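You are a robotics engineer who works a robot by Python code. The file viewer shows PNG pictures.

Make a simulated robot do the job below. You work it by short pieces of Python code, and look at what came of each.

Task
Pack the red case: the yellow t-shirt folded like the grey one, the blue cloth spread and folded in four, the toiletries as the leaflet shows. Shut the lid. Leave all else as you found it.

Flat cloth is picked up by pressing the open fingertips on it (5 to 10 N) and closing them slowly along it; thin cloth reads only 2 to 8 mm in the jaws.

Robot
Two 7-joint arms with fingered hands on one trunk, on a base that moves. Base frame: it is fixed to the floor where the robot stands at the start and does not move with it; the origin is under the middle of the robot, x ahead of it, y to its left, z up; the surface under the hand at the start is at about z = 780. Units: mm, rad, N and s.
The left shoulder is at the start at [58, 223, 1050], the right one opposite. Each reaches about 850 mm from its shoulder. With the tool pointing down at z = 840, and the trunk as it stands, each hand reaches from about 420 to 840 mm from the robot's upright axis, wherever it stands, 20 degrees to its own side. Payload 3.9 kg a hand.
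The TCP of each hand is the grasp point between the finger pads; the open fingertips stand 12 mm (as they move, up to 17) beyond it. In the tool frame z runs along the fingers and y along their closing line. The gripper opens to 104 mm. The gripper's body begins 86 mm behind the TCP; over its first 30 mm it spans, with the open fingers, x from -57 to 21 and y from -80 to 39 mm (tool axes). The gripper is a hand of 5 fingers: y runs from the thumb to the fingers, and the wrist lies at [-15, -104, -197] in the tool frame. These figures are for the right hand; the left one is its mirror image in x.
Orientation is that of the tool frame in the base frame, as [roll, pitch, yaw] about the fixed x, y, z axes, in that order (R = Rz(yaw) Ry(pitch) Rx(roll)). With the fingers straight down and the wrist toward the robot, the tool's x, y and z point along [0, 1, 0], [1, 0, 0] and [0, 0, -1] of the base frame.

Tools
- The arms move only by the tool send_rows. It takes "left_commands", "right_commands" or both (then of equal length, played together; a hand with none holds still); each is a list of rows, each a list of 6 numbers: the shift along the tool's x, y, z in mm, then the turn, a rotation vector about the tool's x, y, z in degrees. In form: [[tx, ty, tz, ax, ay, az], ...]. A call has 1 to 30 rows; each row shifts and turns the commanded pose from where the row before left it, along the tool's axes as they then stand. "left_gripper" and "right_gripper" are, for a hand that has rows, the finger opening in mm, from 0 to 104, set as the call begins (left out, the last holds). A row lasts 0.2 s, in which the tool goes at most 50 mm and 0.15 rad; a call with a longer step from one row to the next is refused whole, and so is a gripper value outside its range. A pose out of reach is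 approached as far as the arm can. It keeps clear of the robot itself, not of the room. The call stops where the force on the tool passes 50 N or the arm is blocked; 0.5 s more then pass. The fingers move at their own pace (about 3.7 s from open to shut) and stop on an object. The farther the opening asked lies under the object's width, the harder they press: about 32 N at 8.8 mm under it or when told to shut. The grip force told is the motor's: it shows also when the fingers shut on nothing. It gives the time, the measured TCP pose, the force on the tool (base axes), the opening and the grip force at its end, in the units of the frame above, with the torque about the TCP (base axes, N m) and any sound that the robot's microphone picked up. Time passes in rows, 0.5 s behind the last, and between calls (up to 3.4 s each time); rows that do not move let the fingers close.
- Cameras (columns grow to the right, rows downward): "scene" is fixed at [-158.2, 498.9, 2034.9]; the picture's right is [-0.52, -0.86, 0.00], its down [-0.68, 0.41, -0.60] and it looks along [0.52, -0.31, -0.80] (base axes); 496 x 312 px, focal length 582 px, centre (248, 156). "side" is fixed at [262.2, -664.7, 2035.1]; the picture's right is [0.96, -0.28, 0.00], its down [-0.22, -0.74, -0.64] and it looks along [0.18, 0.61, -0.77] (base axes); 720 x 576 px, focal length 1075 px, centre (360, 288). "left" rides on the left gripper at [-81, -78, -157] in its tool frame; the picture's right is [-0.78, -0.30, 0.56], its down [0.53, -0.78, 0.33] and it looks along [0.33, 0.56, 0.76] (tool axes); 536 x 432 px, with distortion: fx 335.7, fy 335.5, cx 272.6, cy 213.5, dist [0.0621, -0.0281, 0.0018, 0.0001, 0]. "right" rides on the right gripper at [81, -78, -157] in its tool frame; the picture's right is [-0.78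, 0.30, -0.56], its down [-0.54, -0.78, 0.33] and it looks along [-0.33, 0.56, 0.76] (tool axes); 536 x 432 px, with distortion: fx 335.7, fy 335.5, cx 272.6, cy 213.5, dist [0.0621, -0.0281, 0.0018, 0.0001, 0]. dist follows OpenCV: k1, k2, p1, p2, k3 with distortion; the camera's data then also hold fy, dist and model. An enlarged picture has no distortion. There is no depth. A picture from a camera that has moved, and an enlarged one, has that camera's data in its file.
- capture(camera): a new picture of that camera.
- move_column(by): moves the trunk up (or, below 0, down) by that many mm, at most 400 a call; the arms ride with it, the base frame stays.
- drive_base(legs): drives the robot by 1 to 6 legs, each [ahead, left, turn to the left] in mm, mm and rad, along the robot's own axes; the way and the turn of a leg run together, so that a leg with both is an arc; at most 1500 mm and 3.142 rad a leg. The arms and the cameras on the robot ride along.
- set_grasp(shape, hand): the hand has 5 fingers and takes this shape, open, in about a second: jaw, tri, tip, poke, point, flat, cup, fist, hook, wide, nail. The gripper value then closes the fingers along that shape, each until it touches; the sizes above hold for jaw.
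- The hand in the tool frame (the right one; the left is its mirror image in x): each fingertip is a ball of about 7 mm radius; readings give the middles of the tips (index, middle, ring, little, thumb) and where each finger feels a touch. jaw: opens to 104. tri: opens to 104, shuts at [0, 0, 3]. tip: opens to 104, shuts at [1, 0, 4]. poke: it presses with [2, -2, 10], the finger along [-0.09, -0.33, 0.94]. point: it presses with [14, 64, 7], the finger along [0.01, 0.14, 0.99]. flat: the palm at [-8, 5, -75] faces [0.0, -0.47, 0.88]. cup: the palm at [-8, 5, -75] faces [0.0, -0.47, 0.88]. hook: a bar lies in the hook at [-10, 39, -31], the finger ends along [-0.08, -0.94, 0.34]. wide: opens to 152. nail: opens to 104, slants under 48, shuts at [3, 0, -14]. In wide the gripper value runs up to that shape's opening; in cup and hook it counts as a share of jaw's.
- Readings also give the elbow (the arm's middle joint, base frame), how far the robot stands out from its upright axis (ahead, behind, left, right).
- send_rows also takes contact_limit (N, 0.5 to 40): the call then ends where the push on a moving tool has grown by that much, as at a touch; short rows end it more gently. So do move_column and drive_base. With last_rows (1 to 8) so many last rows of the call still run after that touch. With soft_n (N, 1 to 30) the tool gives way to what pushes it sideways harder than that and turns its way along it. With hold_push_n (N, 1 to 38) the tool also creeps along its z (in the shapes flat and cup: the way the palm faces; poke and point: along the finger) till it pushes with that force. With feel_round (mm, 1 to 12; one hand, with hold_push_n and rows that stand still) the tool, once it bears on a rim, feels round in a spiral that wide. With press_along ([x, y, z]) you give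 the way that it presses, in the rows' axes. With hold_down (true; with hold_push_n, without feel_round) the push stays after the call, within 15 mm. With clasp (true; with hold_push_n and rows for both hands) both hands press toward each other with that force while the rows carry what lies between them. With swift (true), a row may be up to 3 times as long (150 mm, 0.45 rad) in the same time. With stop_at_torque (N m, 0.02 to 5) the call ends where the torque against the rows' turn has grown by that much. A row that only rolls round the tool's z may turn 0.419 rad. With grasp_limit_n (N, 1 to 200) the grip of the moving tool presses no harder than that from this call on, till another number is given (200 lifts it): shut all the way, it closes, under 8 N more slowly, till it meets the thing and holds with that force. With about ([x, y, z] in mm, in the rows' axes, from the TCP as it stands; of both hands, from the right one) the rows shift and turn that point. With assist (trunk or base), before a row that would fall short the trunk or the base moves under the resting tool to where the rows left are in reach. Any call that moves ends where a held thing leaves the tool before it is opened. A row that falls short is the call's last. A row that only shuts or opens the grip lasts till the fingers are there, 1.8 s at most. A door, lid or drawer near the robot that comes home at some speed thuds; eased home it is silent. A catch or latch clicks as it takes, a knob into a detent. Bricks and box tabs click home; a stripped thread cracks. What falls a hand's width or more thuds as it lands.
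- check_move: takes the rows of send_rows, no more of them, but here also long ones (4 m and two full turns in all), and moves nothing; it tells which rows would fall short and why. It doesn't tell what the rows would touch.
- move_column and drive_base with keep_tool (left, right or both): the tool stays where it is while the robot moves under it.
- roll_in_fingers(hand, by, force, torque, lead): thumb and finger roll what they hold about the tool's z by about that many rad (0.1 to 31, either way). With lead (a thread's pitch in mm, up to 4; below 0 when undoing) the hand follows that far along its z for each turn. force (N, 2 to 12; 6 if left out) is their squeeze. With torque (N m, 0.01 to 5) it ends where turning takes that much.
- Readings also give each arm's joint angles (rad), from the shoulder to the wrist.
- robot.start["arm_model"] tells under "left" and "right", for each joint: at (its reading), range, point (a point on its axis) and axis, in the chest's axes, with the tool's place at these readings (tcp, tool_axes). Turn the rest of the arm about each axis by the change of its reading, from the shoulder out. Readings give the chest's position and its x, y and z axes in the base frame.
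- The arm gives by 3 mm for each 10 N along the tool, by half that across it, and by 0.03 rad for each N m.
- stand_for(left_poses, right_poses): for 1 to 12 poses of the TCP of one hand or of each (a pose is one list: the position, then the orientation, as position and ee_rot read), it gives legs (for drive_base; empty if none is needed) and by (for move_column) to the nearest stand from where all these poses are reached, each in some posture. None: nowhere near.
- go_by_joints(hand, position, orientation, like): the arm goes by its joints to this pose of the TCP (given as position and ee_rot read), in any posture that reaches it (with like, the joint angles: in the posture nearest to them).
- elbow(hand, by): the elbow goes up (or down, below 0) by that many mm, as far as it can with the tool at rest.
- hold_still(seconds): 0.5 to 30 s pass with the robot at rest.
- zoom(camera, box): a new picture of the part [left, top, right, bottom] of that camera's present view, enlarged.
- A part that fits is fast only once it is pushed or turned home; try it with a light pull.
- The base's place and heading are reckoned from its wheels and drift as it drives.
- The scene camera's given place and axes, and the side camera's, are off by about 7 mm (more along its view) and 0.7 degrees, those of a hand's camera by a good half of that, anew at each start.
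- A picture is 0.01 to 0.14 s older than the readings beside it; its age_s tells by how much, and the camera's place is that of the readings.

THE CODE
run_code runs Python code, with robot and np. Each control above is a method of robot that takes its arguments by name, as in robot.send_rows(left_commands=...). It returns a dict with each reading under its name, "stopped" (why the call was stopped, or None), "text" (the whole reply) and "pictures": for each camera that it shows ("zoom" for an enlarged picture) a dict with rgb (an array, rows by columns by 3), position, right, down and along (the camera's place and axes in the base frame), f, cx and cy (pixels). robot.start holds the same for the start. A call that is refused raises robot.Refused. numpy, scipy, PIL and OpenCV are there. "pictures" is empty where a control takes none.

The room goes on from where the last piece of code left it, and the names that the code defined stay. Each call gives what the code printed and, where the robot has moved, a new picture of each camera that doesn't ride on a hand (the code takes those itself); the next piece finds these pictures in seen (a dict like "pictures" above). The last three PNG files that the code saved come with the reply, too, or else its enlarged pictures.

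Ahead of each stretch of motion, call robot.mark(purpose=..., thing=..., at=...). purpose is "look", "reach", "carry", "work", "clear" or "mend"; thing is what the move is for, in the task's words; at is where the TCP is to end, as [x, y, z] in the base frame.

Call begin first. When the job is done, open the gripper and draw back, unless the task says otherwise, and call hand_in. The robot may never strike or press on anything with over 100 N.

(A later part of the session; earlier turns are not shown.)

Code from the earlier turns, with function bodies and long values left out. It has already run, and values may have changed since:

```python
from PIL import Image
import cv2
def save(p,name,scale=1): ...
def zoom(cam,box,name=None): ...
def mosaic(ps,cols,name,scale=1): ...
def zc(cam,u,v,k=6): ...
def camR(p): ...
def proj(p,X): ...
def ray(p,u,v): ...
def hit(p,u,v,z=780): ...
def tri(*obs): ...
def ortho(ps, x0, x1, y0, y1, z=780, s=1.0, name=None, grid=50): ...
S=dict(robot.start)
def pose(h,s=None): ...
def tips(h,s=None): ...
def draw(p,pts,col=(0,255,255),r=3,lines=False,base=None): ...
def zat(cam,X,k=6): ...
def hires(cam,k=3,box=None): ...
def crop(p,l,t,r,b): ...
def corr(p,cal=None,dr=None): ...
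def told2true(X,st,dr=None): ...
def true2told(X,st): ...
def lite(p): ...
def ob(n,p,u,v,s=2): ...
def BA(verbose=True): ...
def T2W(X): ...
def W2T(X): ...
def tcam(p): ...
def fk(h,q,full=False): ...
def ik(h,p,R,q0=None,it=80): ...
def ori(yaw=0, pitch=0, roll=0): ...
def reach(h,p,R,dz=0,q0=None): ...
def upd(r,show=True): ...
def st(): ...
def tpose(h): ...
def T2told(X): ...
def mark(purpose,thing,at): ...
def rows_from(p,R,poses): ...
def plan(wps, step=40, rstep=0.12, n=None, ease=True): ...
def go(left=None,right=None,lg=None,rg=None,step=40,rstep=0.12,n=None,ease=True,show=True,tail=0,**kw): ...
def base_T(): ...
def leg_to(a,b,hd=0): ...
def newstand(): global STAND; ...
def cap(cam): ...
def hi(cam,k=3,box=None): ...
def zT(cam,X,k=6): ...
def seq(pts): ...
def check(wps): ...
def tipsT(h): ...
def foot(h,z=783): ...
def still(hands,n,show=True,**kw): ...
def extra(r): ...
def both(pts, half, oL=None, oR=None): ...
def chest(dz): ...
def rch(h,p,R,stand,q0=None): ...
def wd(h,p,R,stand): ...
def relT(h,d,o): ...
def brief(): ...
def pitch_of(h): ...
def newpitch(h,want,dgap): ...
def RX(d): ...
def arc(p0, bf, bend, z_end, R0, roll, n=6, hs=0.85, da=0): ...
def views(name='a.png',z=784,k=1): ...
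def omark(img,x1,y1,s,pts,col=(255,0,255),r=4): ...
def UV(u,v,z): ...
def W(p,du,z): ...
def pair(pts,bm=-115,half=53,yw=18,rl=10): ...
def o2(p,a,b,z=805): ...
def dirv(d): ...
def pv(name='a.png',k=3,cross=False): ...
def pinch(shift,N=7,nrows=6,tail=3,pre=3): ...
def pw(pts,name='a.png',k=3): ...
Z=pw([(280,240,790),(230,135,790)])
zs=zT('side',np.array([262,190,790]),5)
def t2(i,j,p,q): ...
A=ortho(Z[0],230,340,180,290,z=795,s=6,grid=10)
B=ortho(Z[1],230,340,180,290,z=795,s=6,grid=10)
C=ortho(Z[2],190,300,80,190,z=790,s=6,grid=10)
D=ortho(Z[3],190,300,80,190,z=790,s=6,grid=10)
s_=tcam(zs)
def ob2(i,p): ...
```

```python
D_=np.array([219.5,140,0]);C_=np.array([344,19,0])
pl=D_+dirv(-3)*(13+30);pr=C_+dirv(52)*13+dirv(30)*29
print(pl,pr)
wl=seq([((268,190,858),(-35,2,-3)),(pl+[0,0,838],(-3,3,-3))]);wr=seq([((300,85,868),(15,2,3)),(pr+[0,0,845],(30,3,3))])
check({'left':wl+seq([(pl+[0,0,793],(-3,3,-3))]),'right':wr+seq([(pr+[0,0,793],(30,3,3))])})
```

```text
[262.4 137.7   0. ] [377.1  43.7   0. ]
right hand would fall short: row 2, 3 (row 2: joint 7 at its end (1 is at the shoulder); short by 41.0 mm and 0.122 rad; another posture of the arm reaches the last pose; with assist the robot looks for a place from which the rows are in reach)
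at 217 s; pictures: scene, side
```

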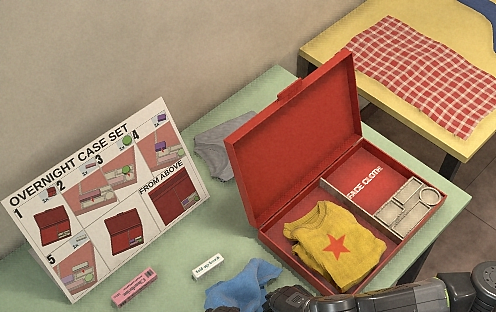

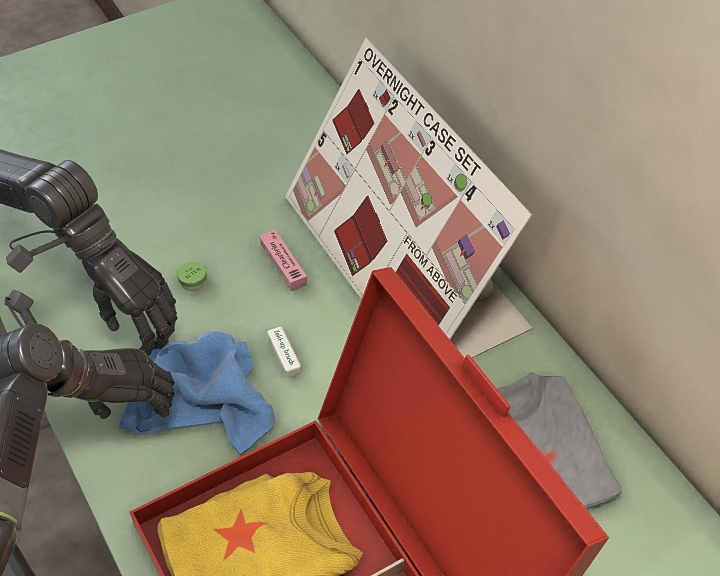

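```python
M=robot.start['arm_model']
for h in('left','right'):
    print(h,S[h+'_joint angles'])
    m=M[h]
    print({k:(v if k not in('joints',) else None) for k,v in m.items()} if isinstance(m,dict) else m)
    if isinstance(m,dict) and 'joints' in m:
        for j in m['joints']: print(j)
print([l for l in robot.check_move(right_commands=[[0]*6])['text'].split('\n')])
print({k:v for k,v in S.items() if 'allow' in k or 'chest' in k or 'trunk' in k})
```

```text
left [1.096, 0.52, -0.915, 1.698, 1.094, -1.276, 0.099]
{'at': [2.0649, 0.66061, -1.2898, 1.79751, 1.34216, -1.70292, 1.08664], 'range': [[-1.15192, 2.96706], [-0.40143, 2.56563], [-2.56563, 2.56563], [0.03491, 2.51327], [-2.86234, 2.86234], [-2.00713, 2.00713], [-3.00197, 3.00197]], 'point': [[38.0, 154.4, 0.3], [38.0, 223.9, 0.2], [106.2, 284.2, 37.1], [273.2, 409.8, 133.6], [309.8, 333.5, 184.7], [355.2, 153.2, 272.6], [395.2, 153.2, 234.9]], 'axis': [[-0.0001, -1.0, 0.0008], [-0.4759, 0.0008, 0.8795], [-0.6946, -0.6138, -0.3753], [0.6069, -0.2197, -0.7638], [-0.2204, 0.8768, -0.4274], [-0.6062, -0.4664, -0.6443], [-0.7285, 0.0006, 0.685]], 'slides': [False, False, False, False, False, False, False], 'tcp': [491.5, 138.1, 95.9], 'tool_axes': [[-0.0002, 1.0, -0.0011], [0.9855, 0.0004, 0.1696], [0.1696, -0.001, -0.9855]]}
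right [1.396, 0.585, -1.401, 1.918, -2.353, 1.314, -1.967]
{'at': [2.31239, 1.07216, -1.41459, 1.64585, -1.59855, 1.66487, -2.57244], 'range': [[-1.15192, 2.96706], [-0.40143, 2.56563], [-2.56563, 2.56563], [0.03491, 2.51327], [-2.86234, 2.86234], [-2.00713, 2.00713], [-3.00197, 3.00197]], 'point': [[37.9, -152.7, 0.5], [37.9, -222.2, 0.6], [72.5, -308.5, 32.4], [163.9, -500.4, 120.9], [220.6, -465.2, 193.7], [324.6, -354.7, 332.5], [364.6, -354.7, 294.8]], 'axis': [[-0.0001, -1.0, 0.0008], [0.6769, -0.0007, -0.7361], [0.3519, -0.878, 0.3244], [-0.7692, -0.0737, 0.6348], [0.5056, 0.5374, 0.675], [-0.3694, 0.8418, -0.3935], [0.7288, -0.0003, -0.6848]], 'slides': [False, False, False, False, False, False, False], 'tcp': [461.0, -339.8, 155.9], 'tool_axes': [[-0.0004, 1.0, -0.0009], [0.9855, 0.0006, 0.1699], [0.1699, -0.0008, -0.9855]]}
['every row is in reach', 'right fingertips at the last pose, as now bent (base frame): [[236.0, 185.0, 837.0], [238.0, 168.0, 836.0], [241.0, 152.0, 838.0], [245.0, 135.0, 849.0], [172.0, 170.0, 837.0]]']
{'trunk travel left (down, up)': [-214.0, 178.0], 'chest position': [-298.3, 260.7, 1097.4], 'chest axes': [[0.9909, -0.0688, -0.1159], [0.0692, 0.9976, 0.0], [0.1156, -0.008, 0.9933]], "left joints allow a turn about the tool's z of": [2.094, -3.142], "right joints allow a turn about the tool's z of": [5.411, -0.698]}
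at 217 s; pictures: scene, side
```

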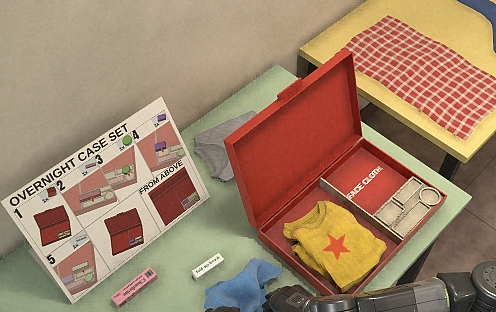

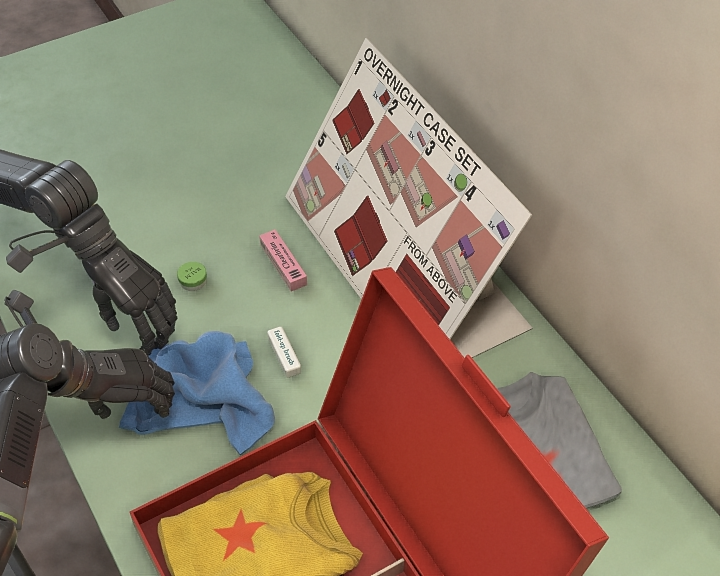

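```python
for yw,rl in((30,3),(26,3),(22,3),(18,3),(26,-5),(26,10)):
    pr=C_+dirv(58)*15+dirv(yw)*27
    w=seq([((300,85,868),(8,2,3)),(pr+[0,0,845],(yw,3,rl)),(pr+[0,0,793],(yw,3,rl))])
    pl_=plan({'right':w},30,0.12,None,False)
    r=robot.check_move(right_commands=rows_from(*tpose('right'),pl_['right']))
    print(yw,rl,r['text'].split('\n')[0][:150])
```

```text
30 3 right hand would fall short: row 5, 6, 7 (row 5: joint 7 at its end (1 is at the shoulder); short by 5.0 mm and 0.017 rad; another posture of the arm 
26 3 right hand would fall short: row 6, 7 (row 6: joint 7 at its end (1 is at the shoulder); short by 20.0 mm and 0.087 rad; another posture of the arm re
22 3 right hand would fall short: row 6, 7 (row 6: joint 7 at its end (1 is at the shoulder); short by 11.0 mm and 0.035 rad; another posture of the arm re
18 3 right hand would fall short: row 7 (row 7: joint 7 at its end (1 is at the shoulder); short by 18.0 mm and 0.017 rad; another posture of the arm reach
26 -5 right hand would fall short: row 6, 7 (row 6: joint 7 at its end (1 is at the shoulder); short by 8.0 mm and 0.035 rad; another posture of the arm rea
26 10 right hand would fall short: row 5, 6, 7, 8 (row 5: joint 7 at its end (1 is at the shoulder); short by 6.0 mm and 0.017 rad; another posture of the a
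at 217 s; pictures: scene, side
```

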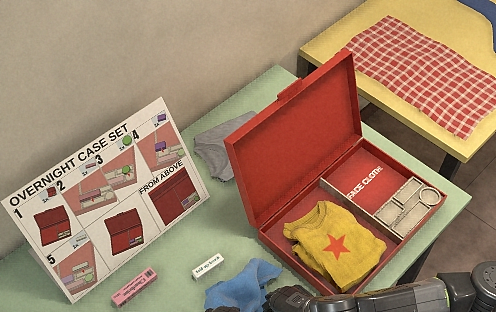

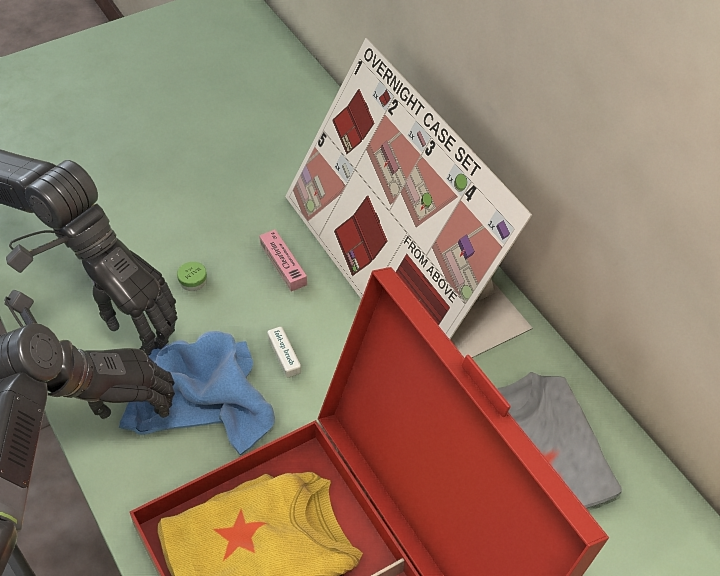

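```python
mark('reach','blue cloth corners',(320,92,840))
upd(robot.drive_base(legs=[leg_to(-232,62,5)]));newstand();print(base_T())
pl=D_+dirv(-3)*(13+30);pr=C_+dirv(52)*13+dirv(36)*28
wl=seq([(pl+[0,0,842],(-3,3,-3))]);wr=seq([((330,55,850),(28,2,3)),(pr+[0,0,845],(36,3,3))])
r=check({'left':wl+seq([(pl+[0,0,820],(-3,3,-3)),(pl+[0,0,793],(-3,3,-3))]),'right':wr+seq([(pr+[0,0,793],(36,3,3))])})
if 'every row' in r['text']:
    go(left=wl,right=wr,lg=46,rg=43,step=25)
    brief()
    views('a.png')
    Z=[zT('left',D_+[25,0,790],2.5),zT('right',C_+[25,15,790],2.5)]
    mosaic([draw(tcam(Z[0]),np.vstack([foot('left',786),D_+[0,0,786]])),draw(tcam(Z[1]),np.vstack([foot('right',786),C_+[0,0,788]]))],2,'b.png',1.6)
```

```text
t 219.2 stopped None
  left T [292.5 168.6 839.7] z-axis [-0.05, -0.05, -1.0] y-axis [0.73, -0.69, -0.01] F [ 0.1 -0.1 -0.3] gap 50.7 grip 0.1
  right T [285.4  59.  840. ] z-axis [-0.02, 0.07, -1.0] y-axis [0.96, 0.29, -0.0] F [-0.2  0.2  0.3] gap 49.9 grip 0.0
(array([-233.9,   63.3]), np.float64(0.09043881279729307))
every row is in reach
Traceback (most recent call last):
  File "code105", line 7, in <module>
    go(left=wl,right=wr,lg=46,rg=43,step=25)
    ~~^^^^^^^^^^^^^^^^^^^^^^^^^^^^^^^^^^^^^^
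  File "code12", line 50, in go
    pl=plan(wps,step,rstep,n,ease)
  File "code12", line 39, in plan
    Pp=PchipInterpolator(s,np.array([x[0] for x in f]))(ss)
       ~~~~~~~~~~~~~~~~~^^^^^^^^^^^^^^^^^^^^^^^^^^^^^^^
ValueError: The length of `y` along `axis`=0 doesn't match the length of `x`
at 219 s; pictures: scene, side
```

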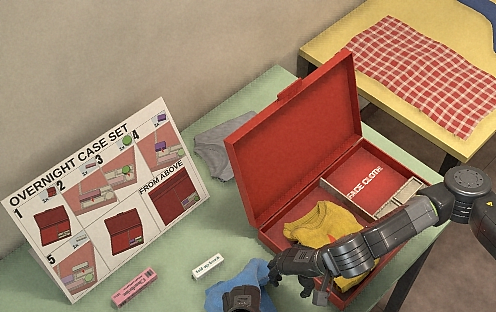

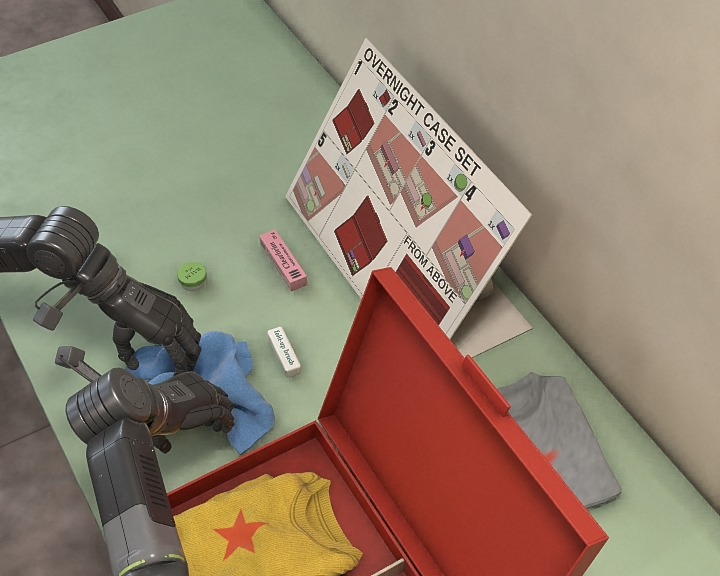

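```python
pl=D_+dirv(-8)*(13+30)
wl=seq([((280,166,843),(-40,1,-2)),(pl+[0,0,840],(-8,3,0))]);wr=seq([((358,48,848),(30,2,3)),(pr+[0,0,843],(36,3,3))])
r=check({'left':wl+seq([(pl+[0,0,793],(-8,3,0))]),'right':wr+seq([(pr+[0,0,793],(36,3,3))])})
if 'every row' in r['text']:
    go(left=wl,right=wr,lg=46,rg=43,step=25)
    brief()
    views('a.png')
    Z=[zT('left',D_+[25,0,790],2.5),zT('right',C_+[25,15,790],2.5)]
    mosaic([draw(tcam(Z[0]),np.vstack([foot('left',786),D_+[0,0,786]])),draw(tcam(Z[1]),np.vstack([foot('right',786),C_+[0,0,788]]))],2,'b.png',1.6)
```

```text
every row is in reach
t 221.7 stopped None
  left T [262.3 133.7 840.4] z-axis [0.05, -0.01, -1.0] y-axis [0.99, -0.14, 0.05] F [ 0.3 -0.1 -0.3] gap 46.6 grip 0.1
  right T [374.8  45.3 842.7] z-axis [0.01, 0.07, -1.0] y-axis [0.81, 0.58, 0.05] F [-0.1  0.2  0.1] gap 43.6 grip 0.0
  rows 10 err {'left': [0.2, -0.4, 0.4], 'right': [0.2, -0.4, -0.3]}
  left tq [0.01, 0.02, -0.01] tips [[291.4, 123.0, 838.0], [293.2, 140.3, 838.1], [297.2, 157.4, 841.8], [231.4, 137.3, 835.2]]
  right tq [-0.04, -0.01, -0.01] tips [[395.2, 67.5, 839.8], [405.3, 54.4, 839.2], [414.6, 41.0, 841.3], [350.7, 28.9, 837.8]]
at 222 s; pictures: scene, side, a.png, b.png
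```

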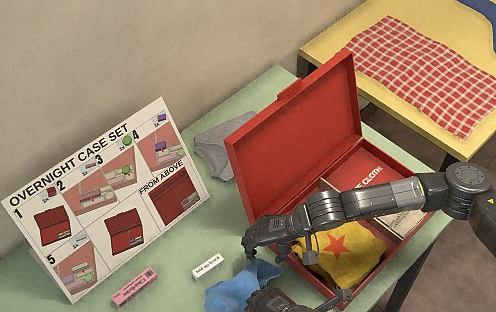

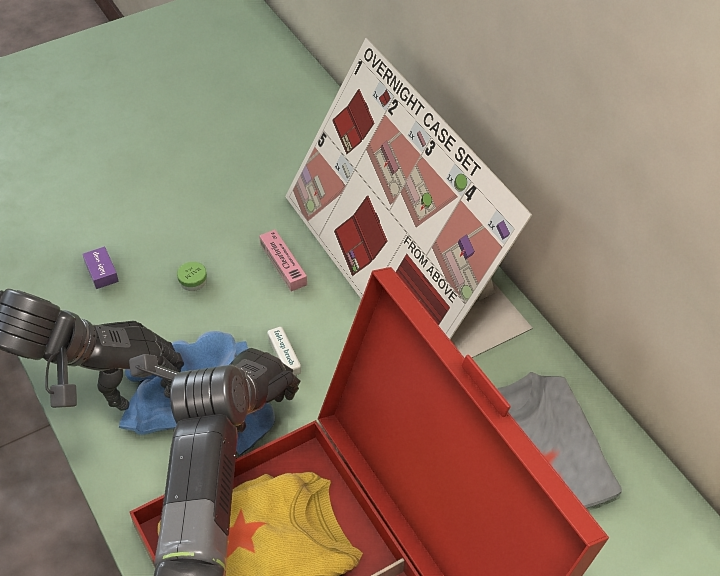

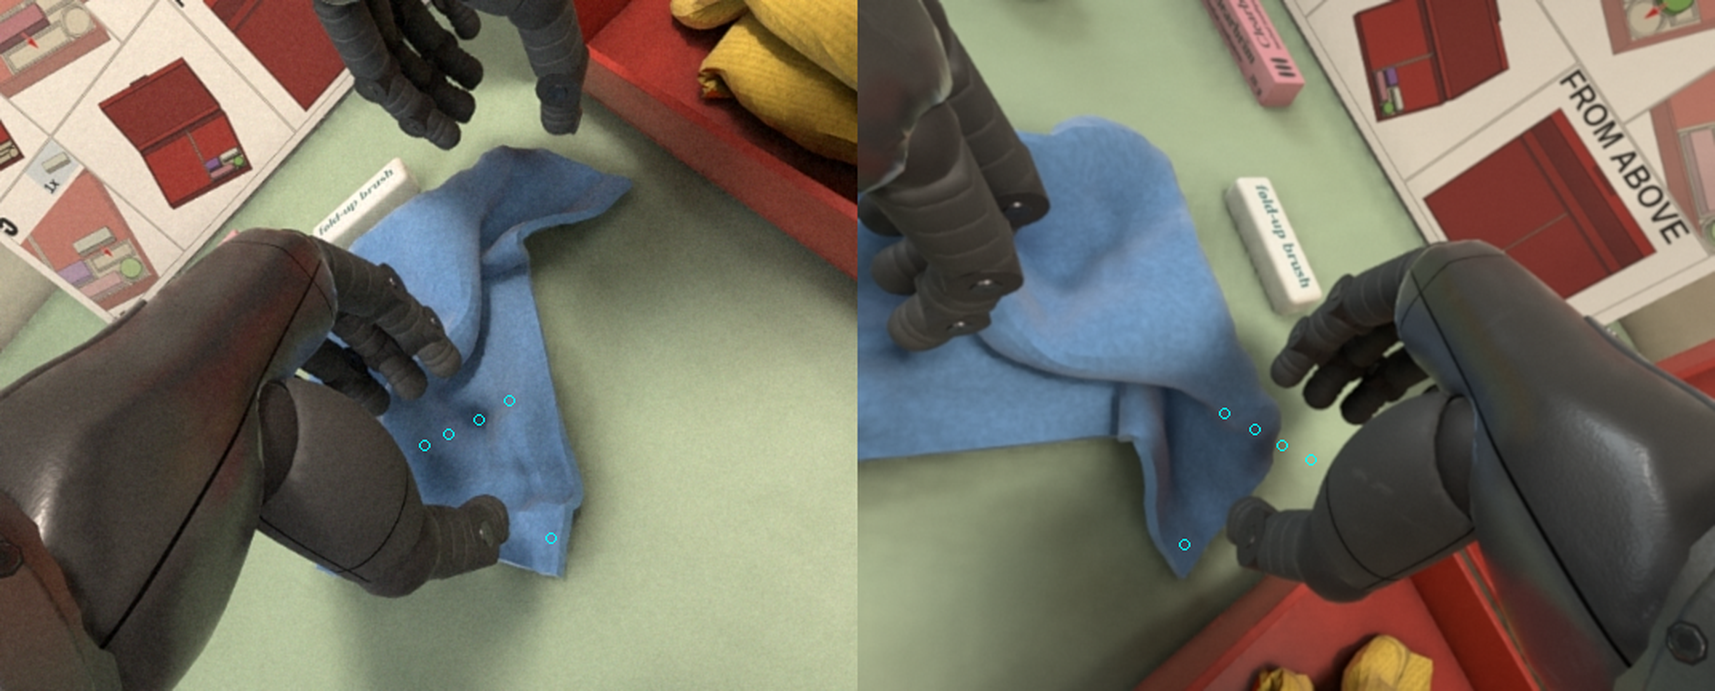

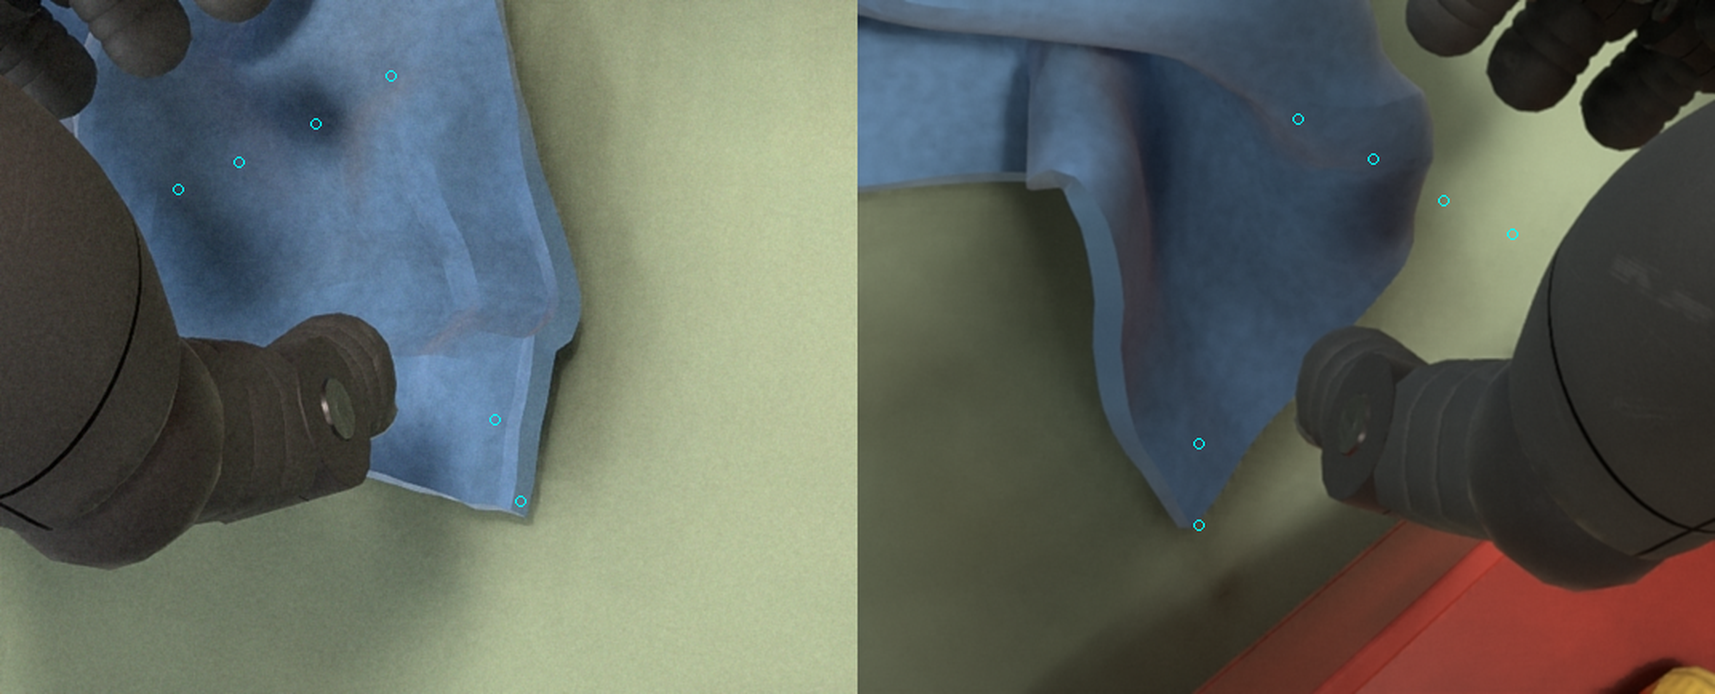

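```python
mark('reach','blue cloth corners',(318,92,795))
go(left=seq([((261,138,800),(-8,3,0))]),right=seq([((373,46,800),(36,3,3))]),step=16)
r=pinch({'left':(0,0,0),'right':(0,0,0)},N=8,nrows=7,tail=3)
brief()
pv(cross=True,k=2.5)
```

```text
t 223.4 stopped None
  left T [260.9 138.4 799.5] z-axis [0.05, -0.0, -1.0] y-axis [0.99, -0.14, 0.05] F [ 0.1 -0.1  0.4] gap 46.6 grip 0.1
  right T [372.9  46.2 800.3] z-axis [0.01, 0.07, -1.0] y-axis [0.8, 0.59, 0.05] F [-0.2 -0.1  1.2] gap 43.6 grip 0.0
  rows 5 err {'left': [-0.1, 0.4, -0.5], 'right': [-0.1, 0.2, 0.3]}
t 228.7 stopped None
  left T [261.7 137.7 794.7] z-axis [0.06, -0.0, -1.0] y-axis [0.99, -0.14, 0.06] F [-0.1 -1.   7.9] gap 0.0 grip 32.0
  right T [373.6  46.8 794.9] z-axis [0.02, 0.08, -1.0] y-axis [0.8, 0.59, 0.06] F [-0.9 -1.2  7.4] gap 0.0 grip 32.1
  left tq [0.04, 0.05, -0.02] tips [[264.3, 131.0, 791.6], [265.8, 148.8, 790.3], [266.6, 165.7, 793.5], [249.2, 140.5, 790.5]]
  right tq [-0.04, 0.0, -0.02] tips [[373.0, 57.4, 792.1], [377.6, 39.8, 792.9], [390.2, 24.3, 793.7], [376.0, 51.4, 797.4]]
at 229 s; pictures: scene, side, a.png
```

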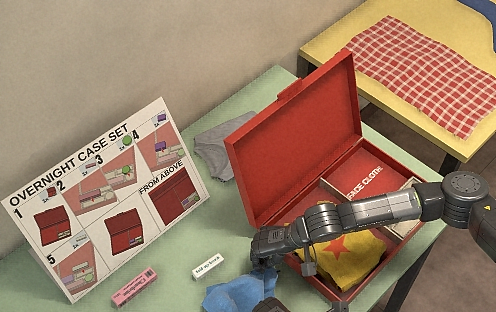

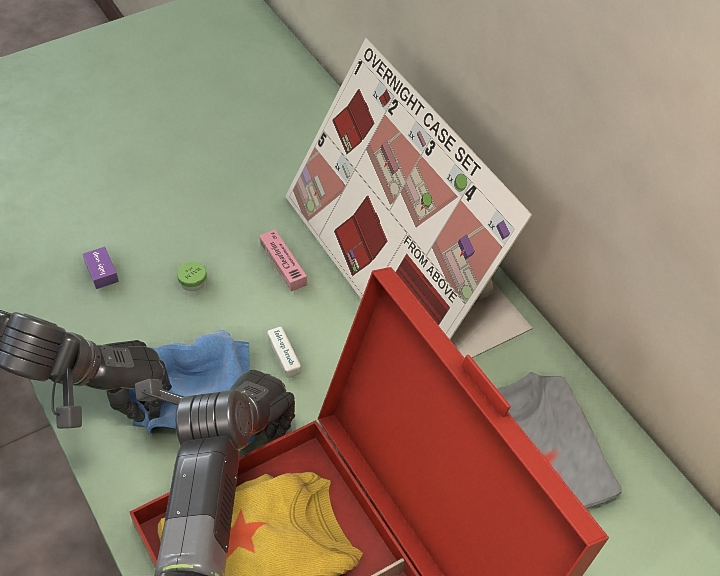

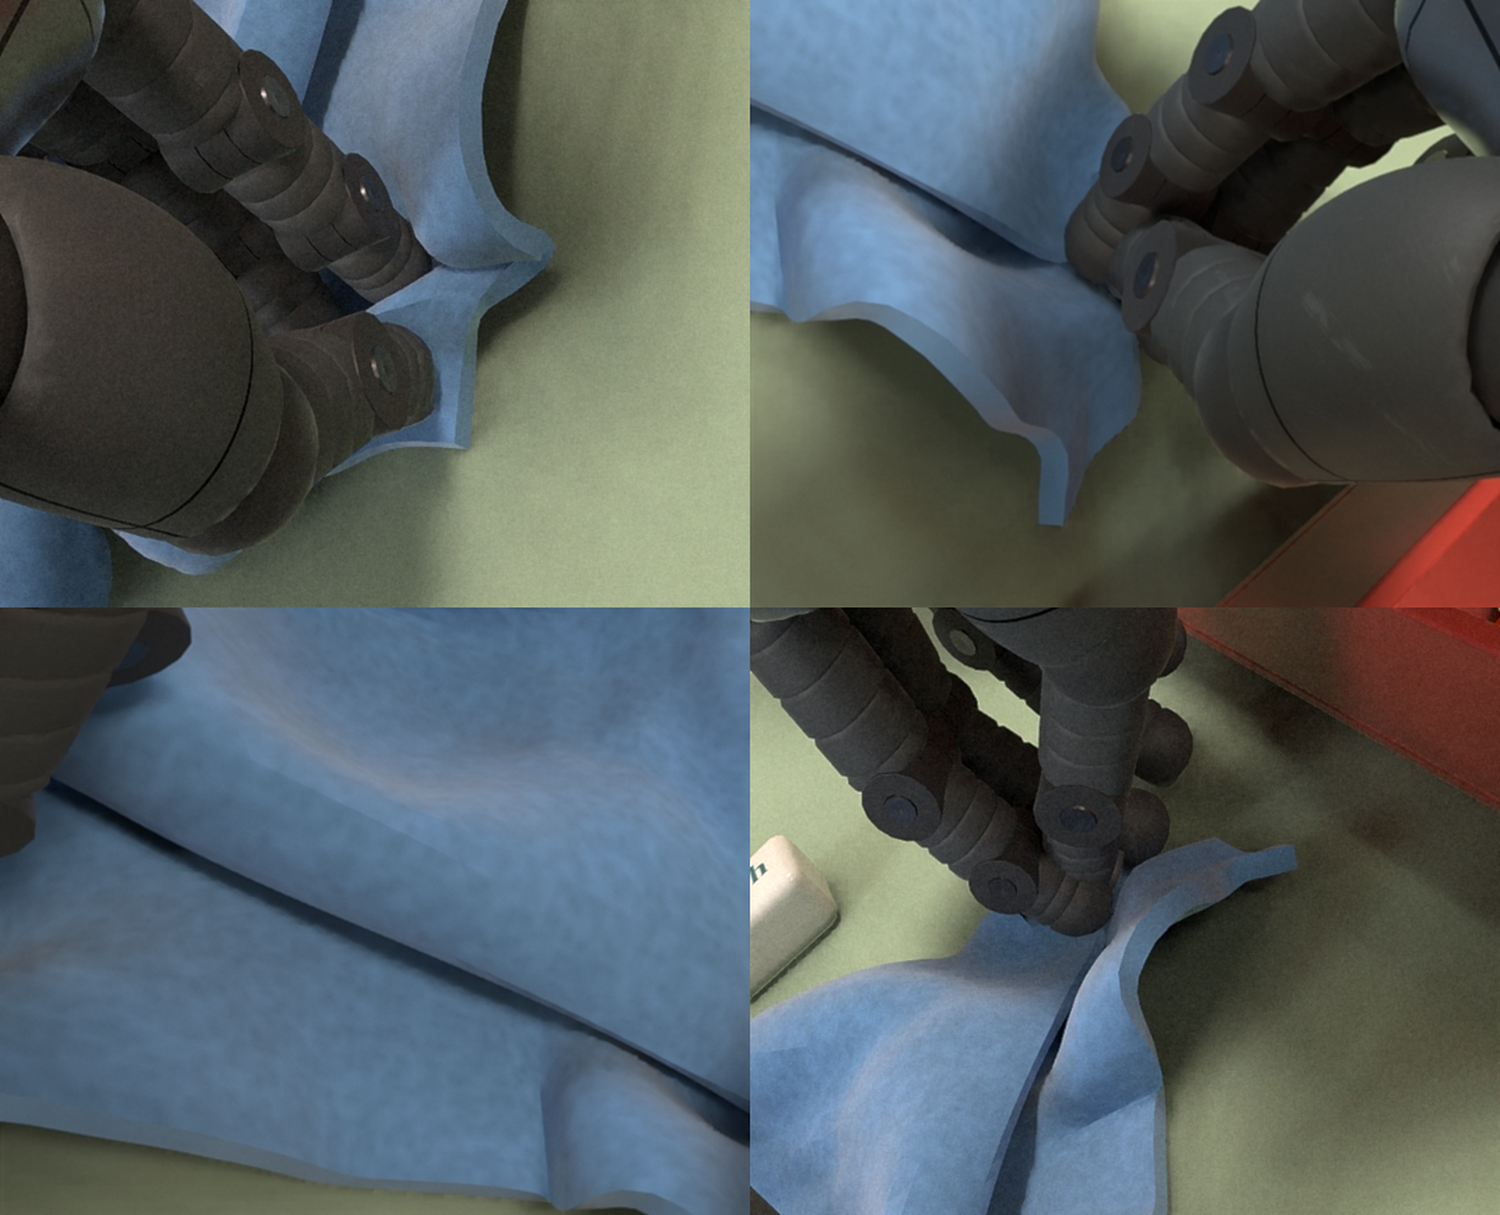

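```python
mark('mend','blue cloth corner',(368,44,842))
go(right=[relT('right',(0,0,22),(36,3,3)),relT('right',(-6,-2,46),(36,3,3))],n=4,show=False)
go(right=[relT('right',(-4,0,2),(36,3,3))],rg=44,n=3)
Z=pw([(350,45,795)],k=2.5)
zs=zT('scene',np.array([350,45,795]),6);zs2=zT('side',np.array([350,45,795]),6)
mosaic([cv2.resize(zs['rgb'],(916,576))[:,98:818],zs2['rgb']],2,'b.png',1)
```

```text
t 232.0 stopped None
  left T [261.8 137.7 794.7] z-axis [0.06, -0.0, -1.0] y-axis [0.99, -0.14, 0.06] F [-0.6 -1.   8.2] gap 0.0 grip 32.1
  right T [363.   45.5 838.1] z-axis [0.01, 0.07, -1.0] y-axis [0.81, 0.59, 0.05] F [-0.2  0.2  0.4] gap 43.7 grip 0.0
  rows 3 err {'right': [-0.1, -0.4, 0.4]}
at 232 s; pictures: scene, side, a.png, b.png
```

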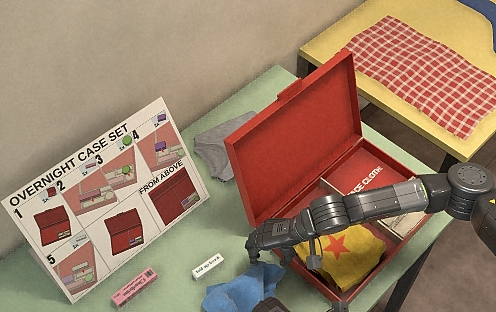

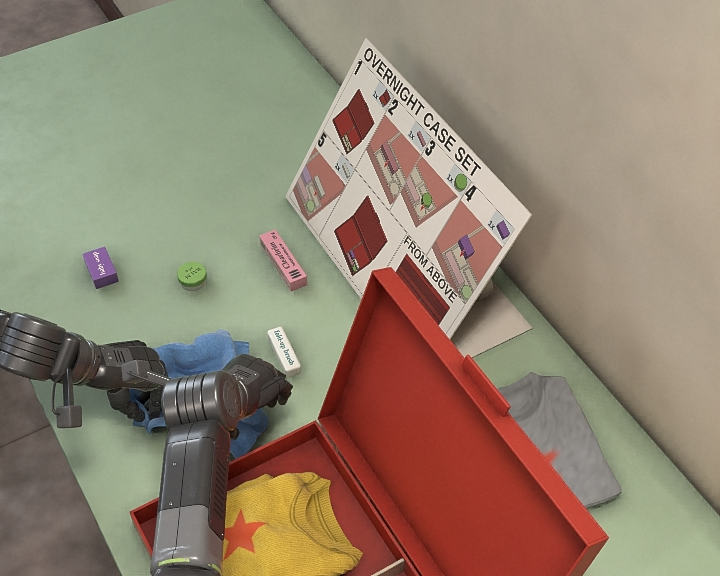

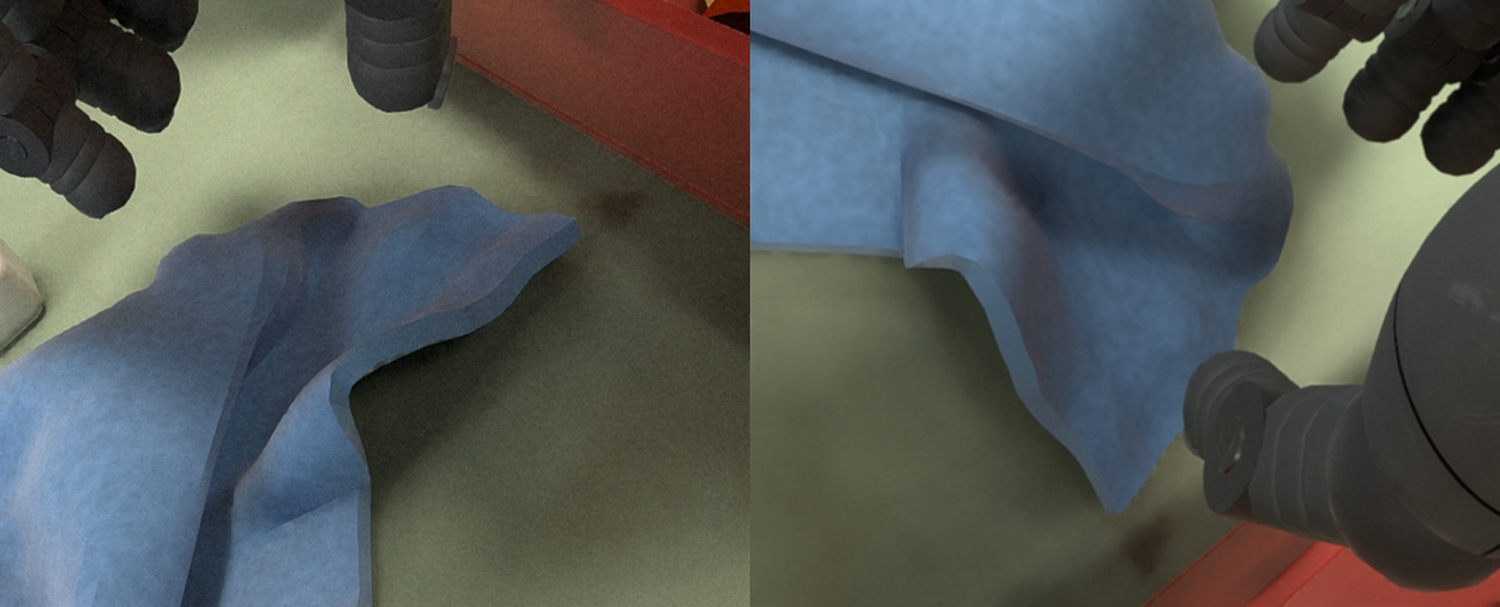

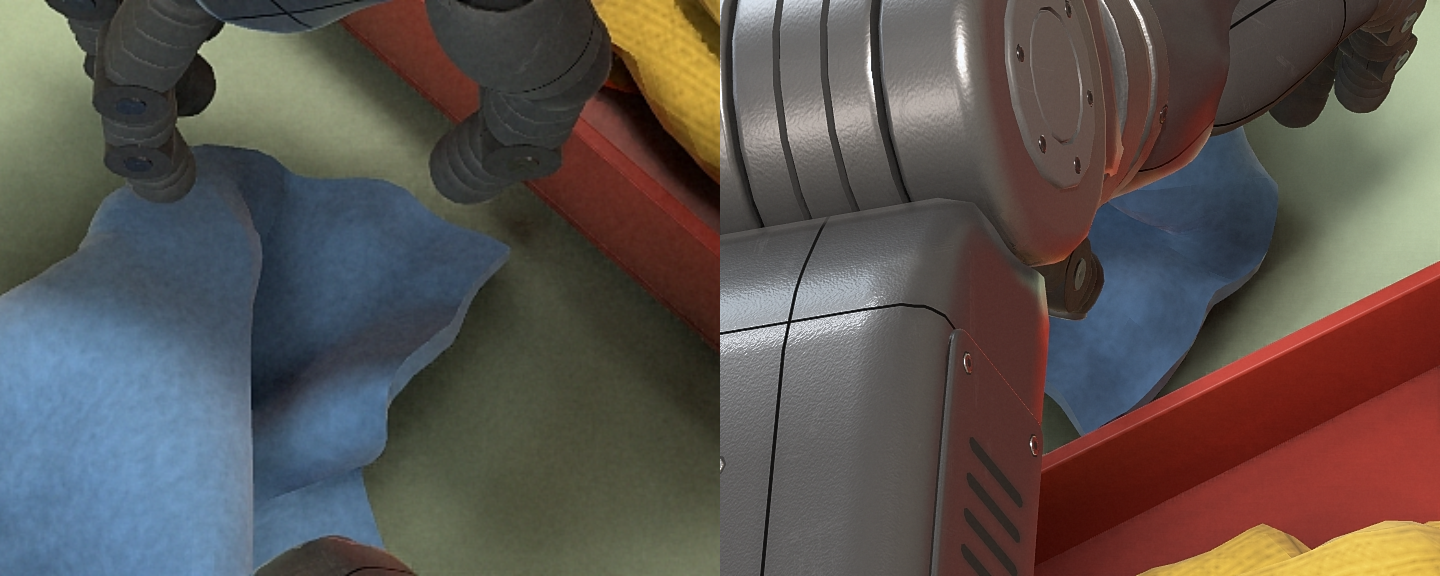

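```python
sc=tcam(zs)
def osc(u,v): return (sc,(u+98)*496/916,v*312/576)
print('tip',tri(ob2(0,(579,228)),ob2(1,(1115,513)),osc(510,249)))
print('mid',tri(ob2(0,(492,320)),ob2(1,(1022,400)),osc(457,335)))
print('arch',tri(ob2(0,(350,382)),ob2(1,(968,275)),osc(388,402)))
print('foot',tri(ob2(0,(368,487)),ob2(1,(905,265)),osc(365,467)))
print('hump',tri(ob2(0,(335,198)),ob2(1,(1285,230)),osc(235,147)))
A=ortho(Z[1],290,410,-10,130,z=792,s=5,grid=10);B=ortho(sc,290,410,-10,130,z=792,s=5,grid=10)
Image.fromarray(np.hstack([A,B])).save('a.png')
```

```text
tip (array([335.8,  13.4, 785.4]), array([0.5, 1.5, 1.6]))
mid (array([328.3,  37.6, 790.7]), array([2.2, 2.8, 1.5]))
arch (array([325.1,  62.2, 804. ]), array([1.3, 0.8, 0.7]))
foot (array([323.6,  70. , 784.3]), array([0.3, 0.7, 0.9]))
hump (array([394.5,  37.6, 785.5]), array([2.4, 3.1, 1.1]))
at 232 s; pictures: a.png
```

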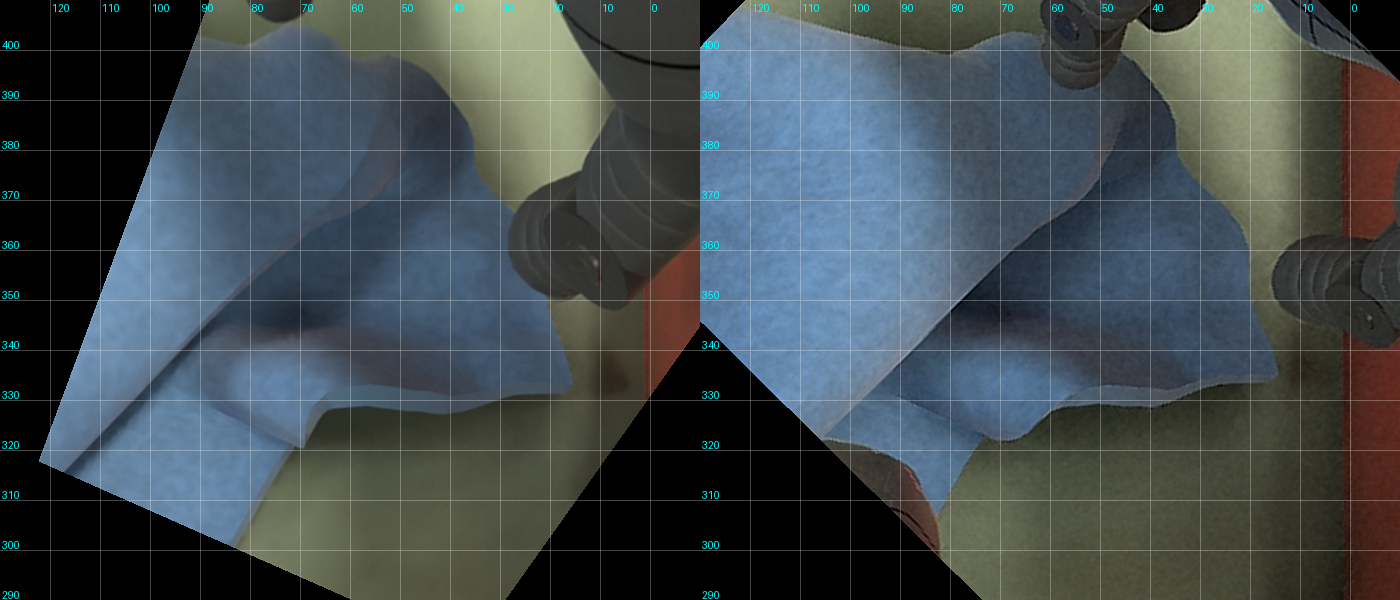

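```python
mark('reach','blue cloth corner',(345,57,795))
pr=np.array([331.5,54,0])
w=seq([(pr+[0,0,828],(12,5,0)),(pr+[0,0,796],(12,5,0))])
r=check({'right':w})
if 'every row' in r['text']:
    go(right=w,rg=30,step=14)
    brief()
    Z=pw([(335,55,795)],k=2.5)
```

```text
every row is in reach
t 234.1 stopped None
  left T [261.8 137.7 794.7] z-axis [0.06, -0.0, -1.0] y-axis [0.99, -0.14, 0.06] F [-0.2 -1.1  8. ] gap 0.0 grip 32.0
  right T [331.3  55.  795.7] z-axis [0.08, 0.02, -1.0] y-axis [0.97, 0.21, 0.09] F [0.2 0.1 0.5] gap 30.9 grip 0.1
  rows 8 err {'right': [-0.2, 1.0, -0.3]}
  left tq [0.02, 0.05, -0.03] tips [[264.4, 131.0, 791.6], [266.0, 149.0, 789.8], [266.7, 165.7, 793.5], [249.3, 140.5, 790.5]]
  right tq [-0.04, 0.04, 0.01] tips [[352.2, 66.0, 792.8], [355.6, 49.5, 794.1], [359.6, 33.6, 797.7], [309.3, 50.1, 791.2]]
at 234 s; pictures: scene, side, a.png
```

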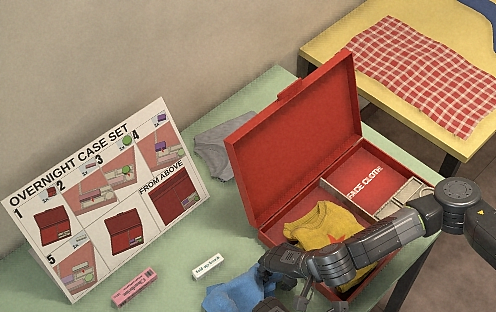

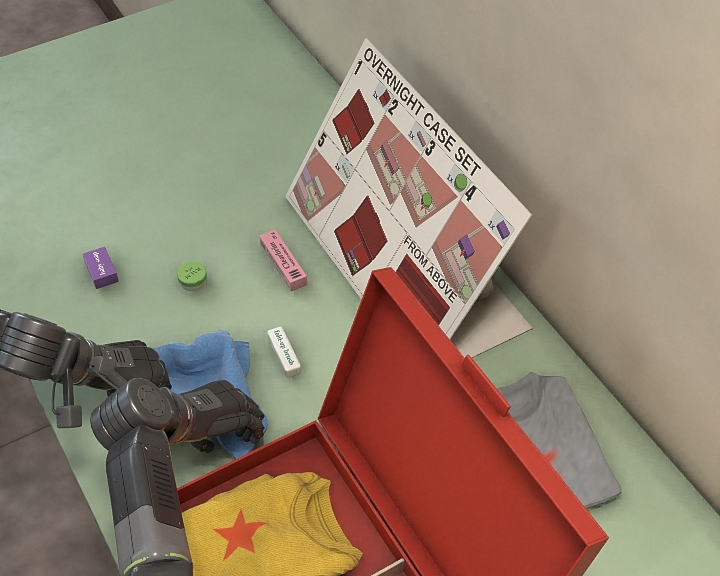

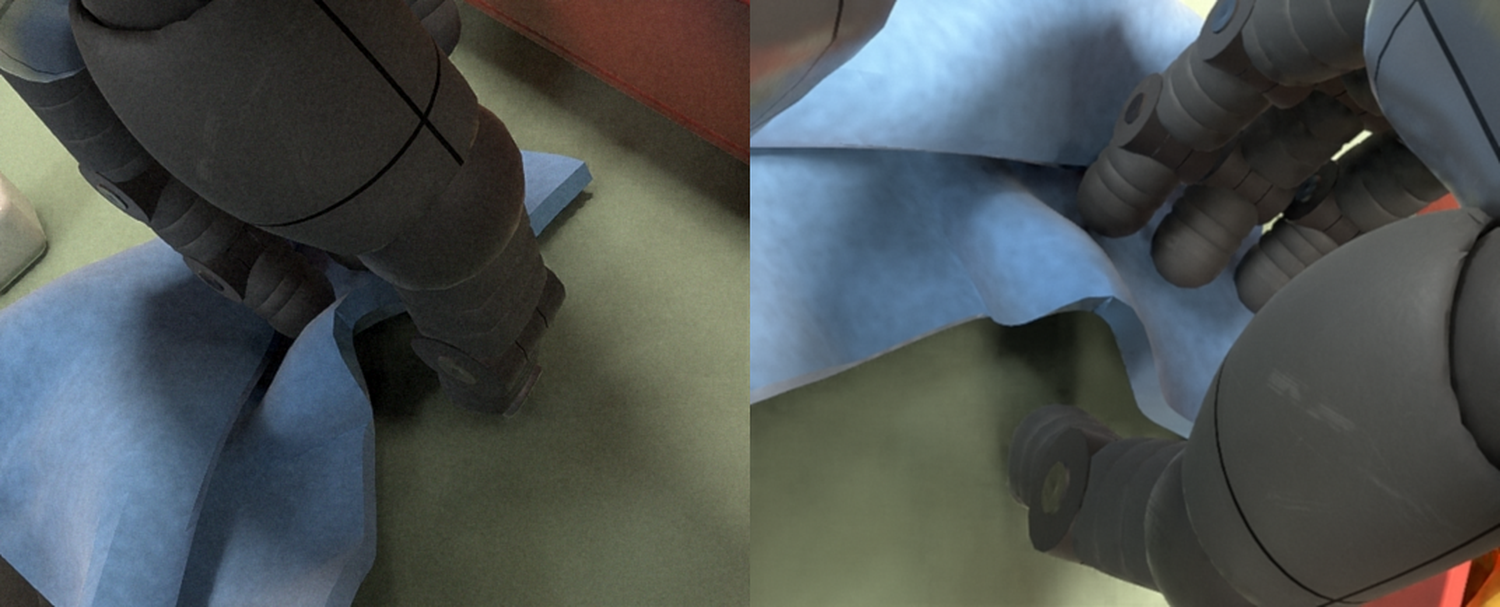

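```python
r=pinch({'right':12*dirv(18)},N=4,nrows=5,tail=3,pre=2)
brief()
Z=pw([(340,57,795)],k=2.5)
```

```text
t 236.9 stopped None
  left T [261.8 137.8 794.7] z-axis [0.06, -0.0, -1.0] y-axis [0.99, -0.14, 0.06] F [ 0.  -1.6  8. ] gap 0.0 grip 32.2
  right T [343.8  58.2 795.1] z-axis [0.09, 0.02, -1.0] y-axis [0.97, 0.21, 0.09] F [-0.3  0.5  5. ] gap 0.0 grip 31.8
  left tq [0.04, 0.05, -0.01] tips [[264.4, 131.1, 791.6], [266.0, 149.1, 789.8], [266.8, 165.8, 793.5], [249.3, 140.6, 790.5]]
  right tq [-0.02, -0.06, 0.02] tips [[346.6, 65.6, 789.7], [348.0, 45.6, 790.8], [348.6, 32.2, 794.6], [335.7, 57.6, 790.2]]
at 237 s; pictures: scene, side, a.png
```

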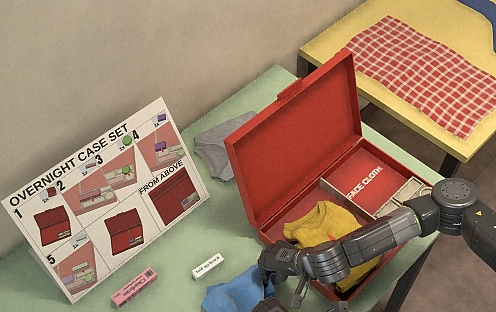

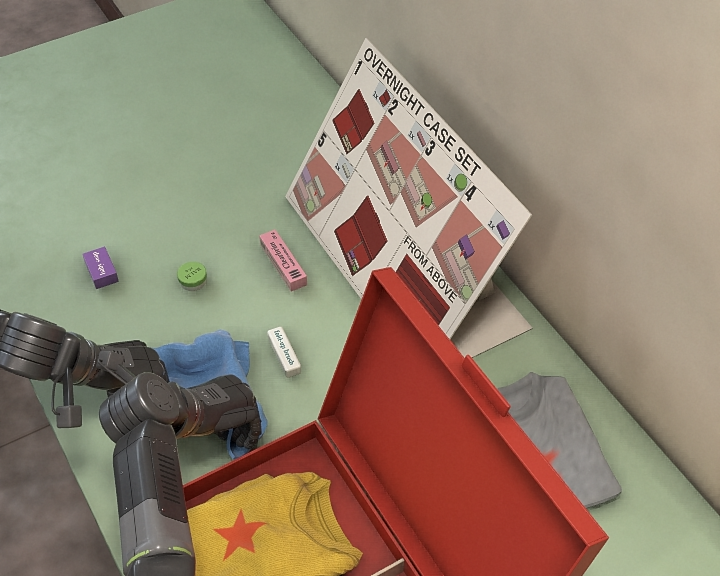

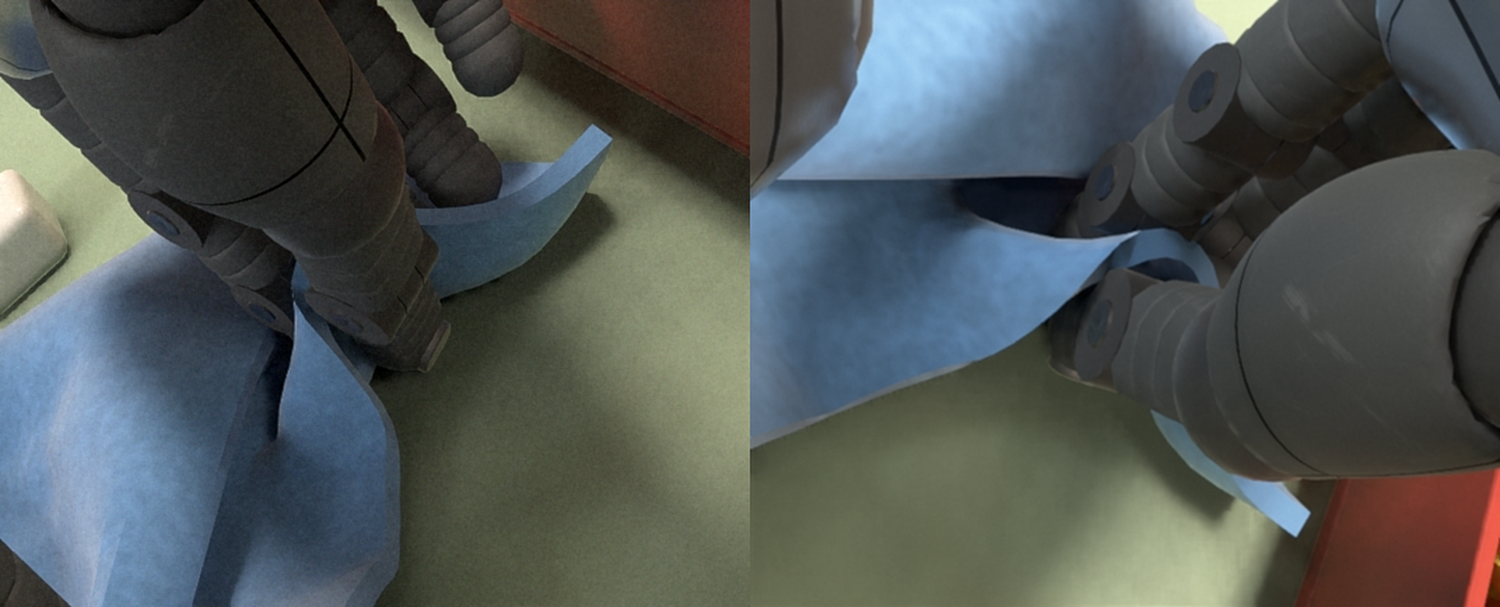

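```python
mark('carry','blue cloth',(322,124,1095))
wl=seq([((268,172,850),(-25,3,-2)),((298,203,950),(-45,5,-4)),((315,210,1095),(-48,6,-5))])
wr=seq([((343,53,850),(12,5,0)),((338,41,950),(12,6,2)),((330,36,1095),(12,8,3))])
r=check({'left':wl,'right':wr})
if 'every row' in r['text']:
    go(left=wl,right=wr,step=22)
    views('a.png')
    m=np.array([325,124,960])
    z3=zT('side',m,2.2);z4=zT('scene',m,2.2)
    mosaic([z3['rgb'],cv2.resize(z4['rgb'],(916,576))[:,98:818]],2,'b.png',1.2)
```

```text
every row is in reach
t 240.9 stopped None
  left T [ 315.3  207.4 1091.9] z-axis [-0.0, -0.15, -0.99] y-axis [0.66, -0.75, 0.11] F [ 2.5 -8.6  0. ] gap 0.0 grip 31.9
  right T [ 328.4   39.5 1093.3] z-axis [0.12, 0.08, -0.99] y-axis [0.97, 0.2, 0.13] F [-2.4  8.6 -0.7] gap 0.0 grip 31.9
  rows 17 err {'left': [0.3, -2.6, -3.1], 'right': [-1.6, 3.5, -1.7]}
at 242 s; pictures: scene, side, a.png, b.png
```

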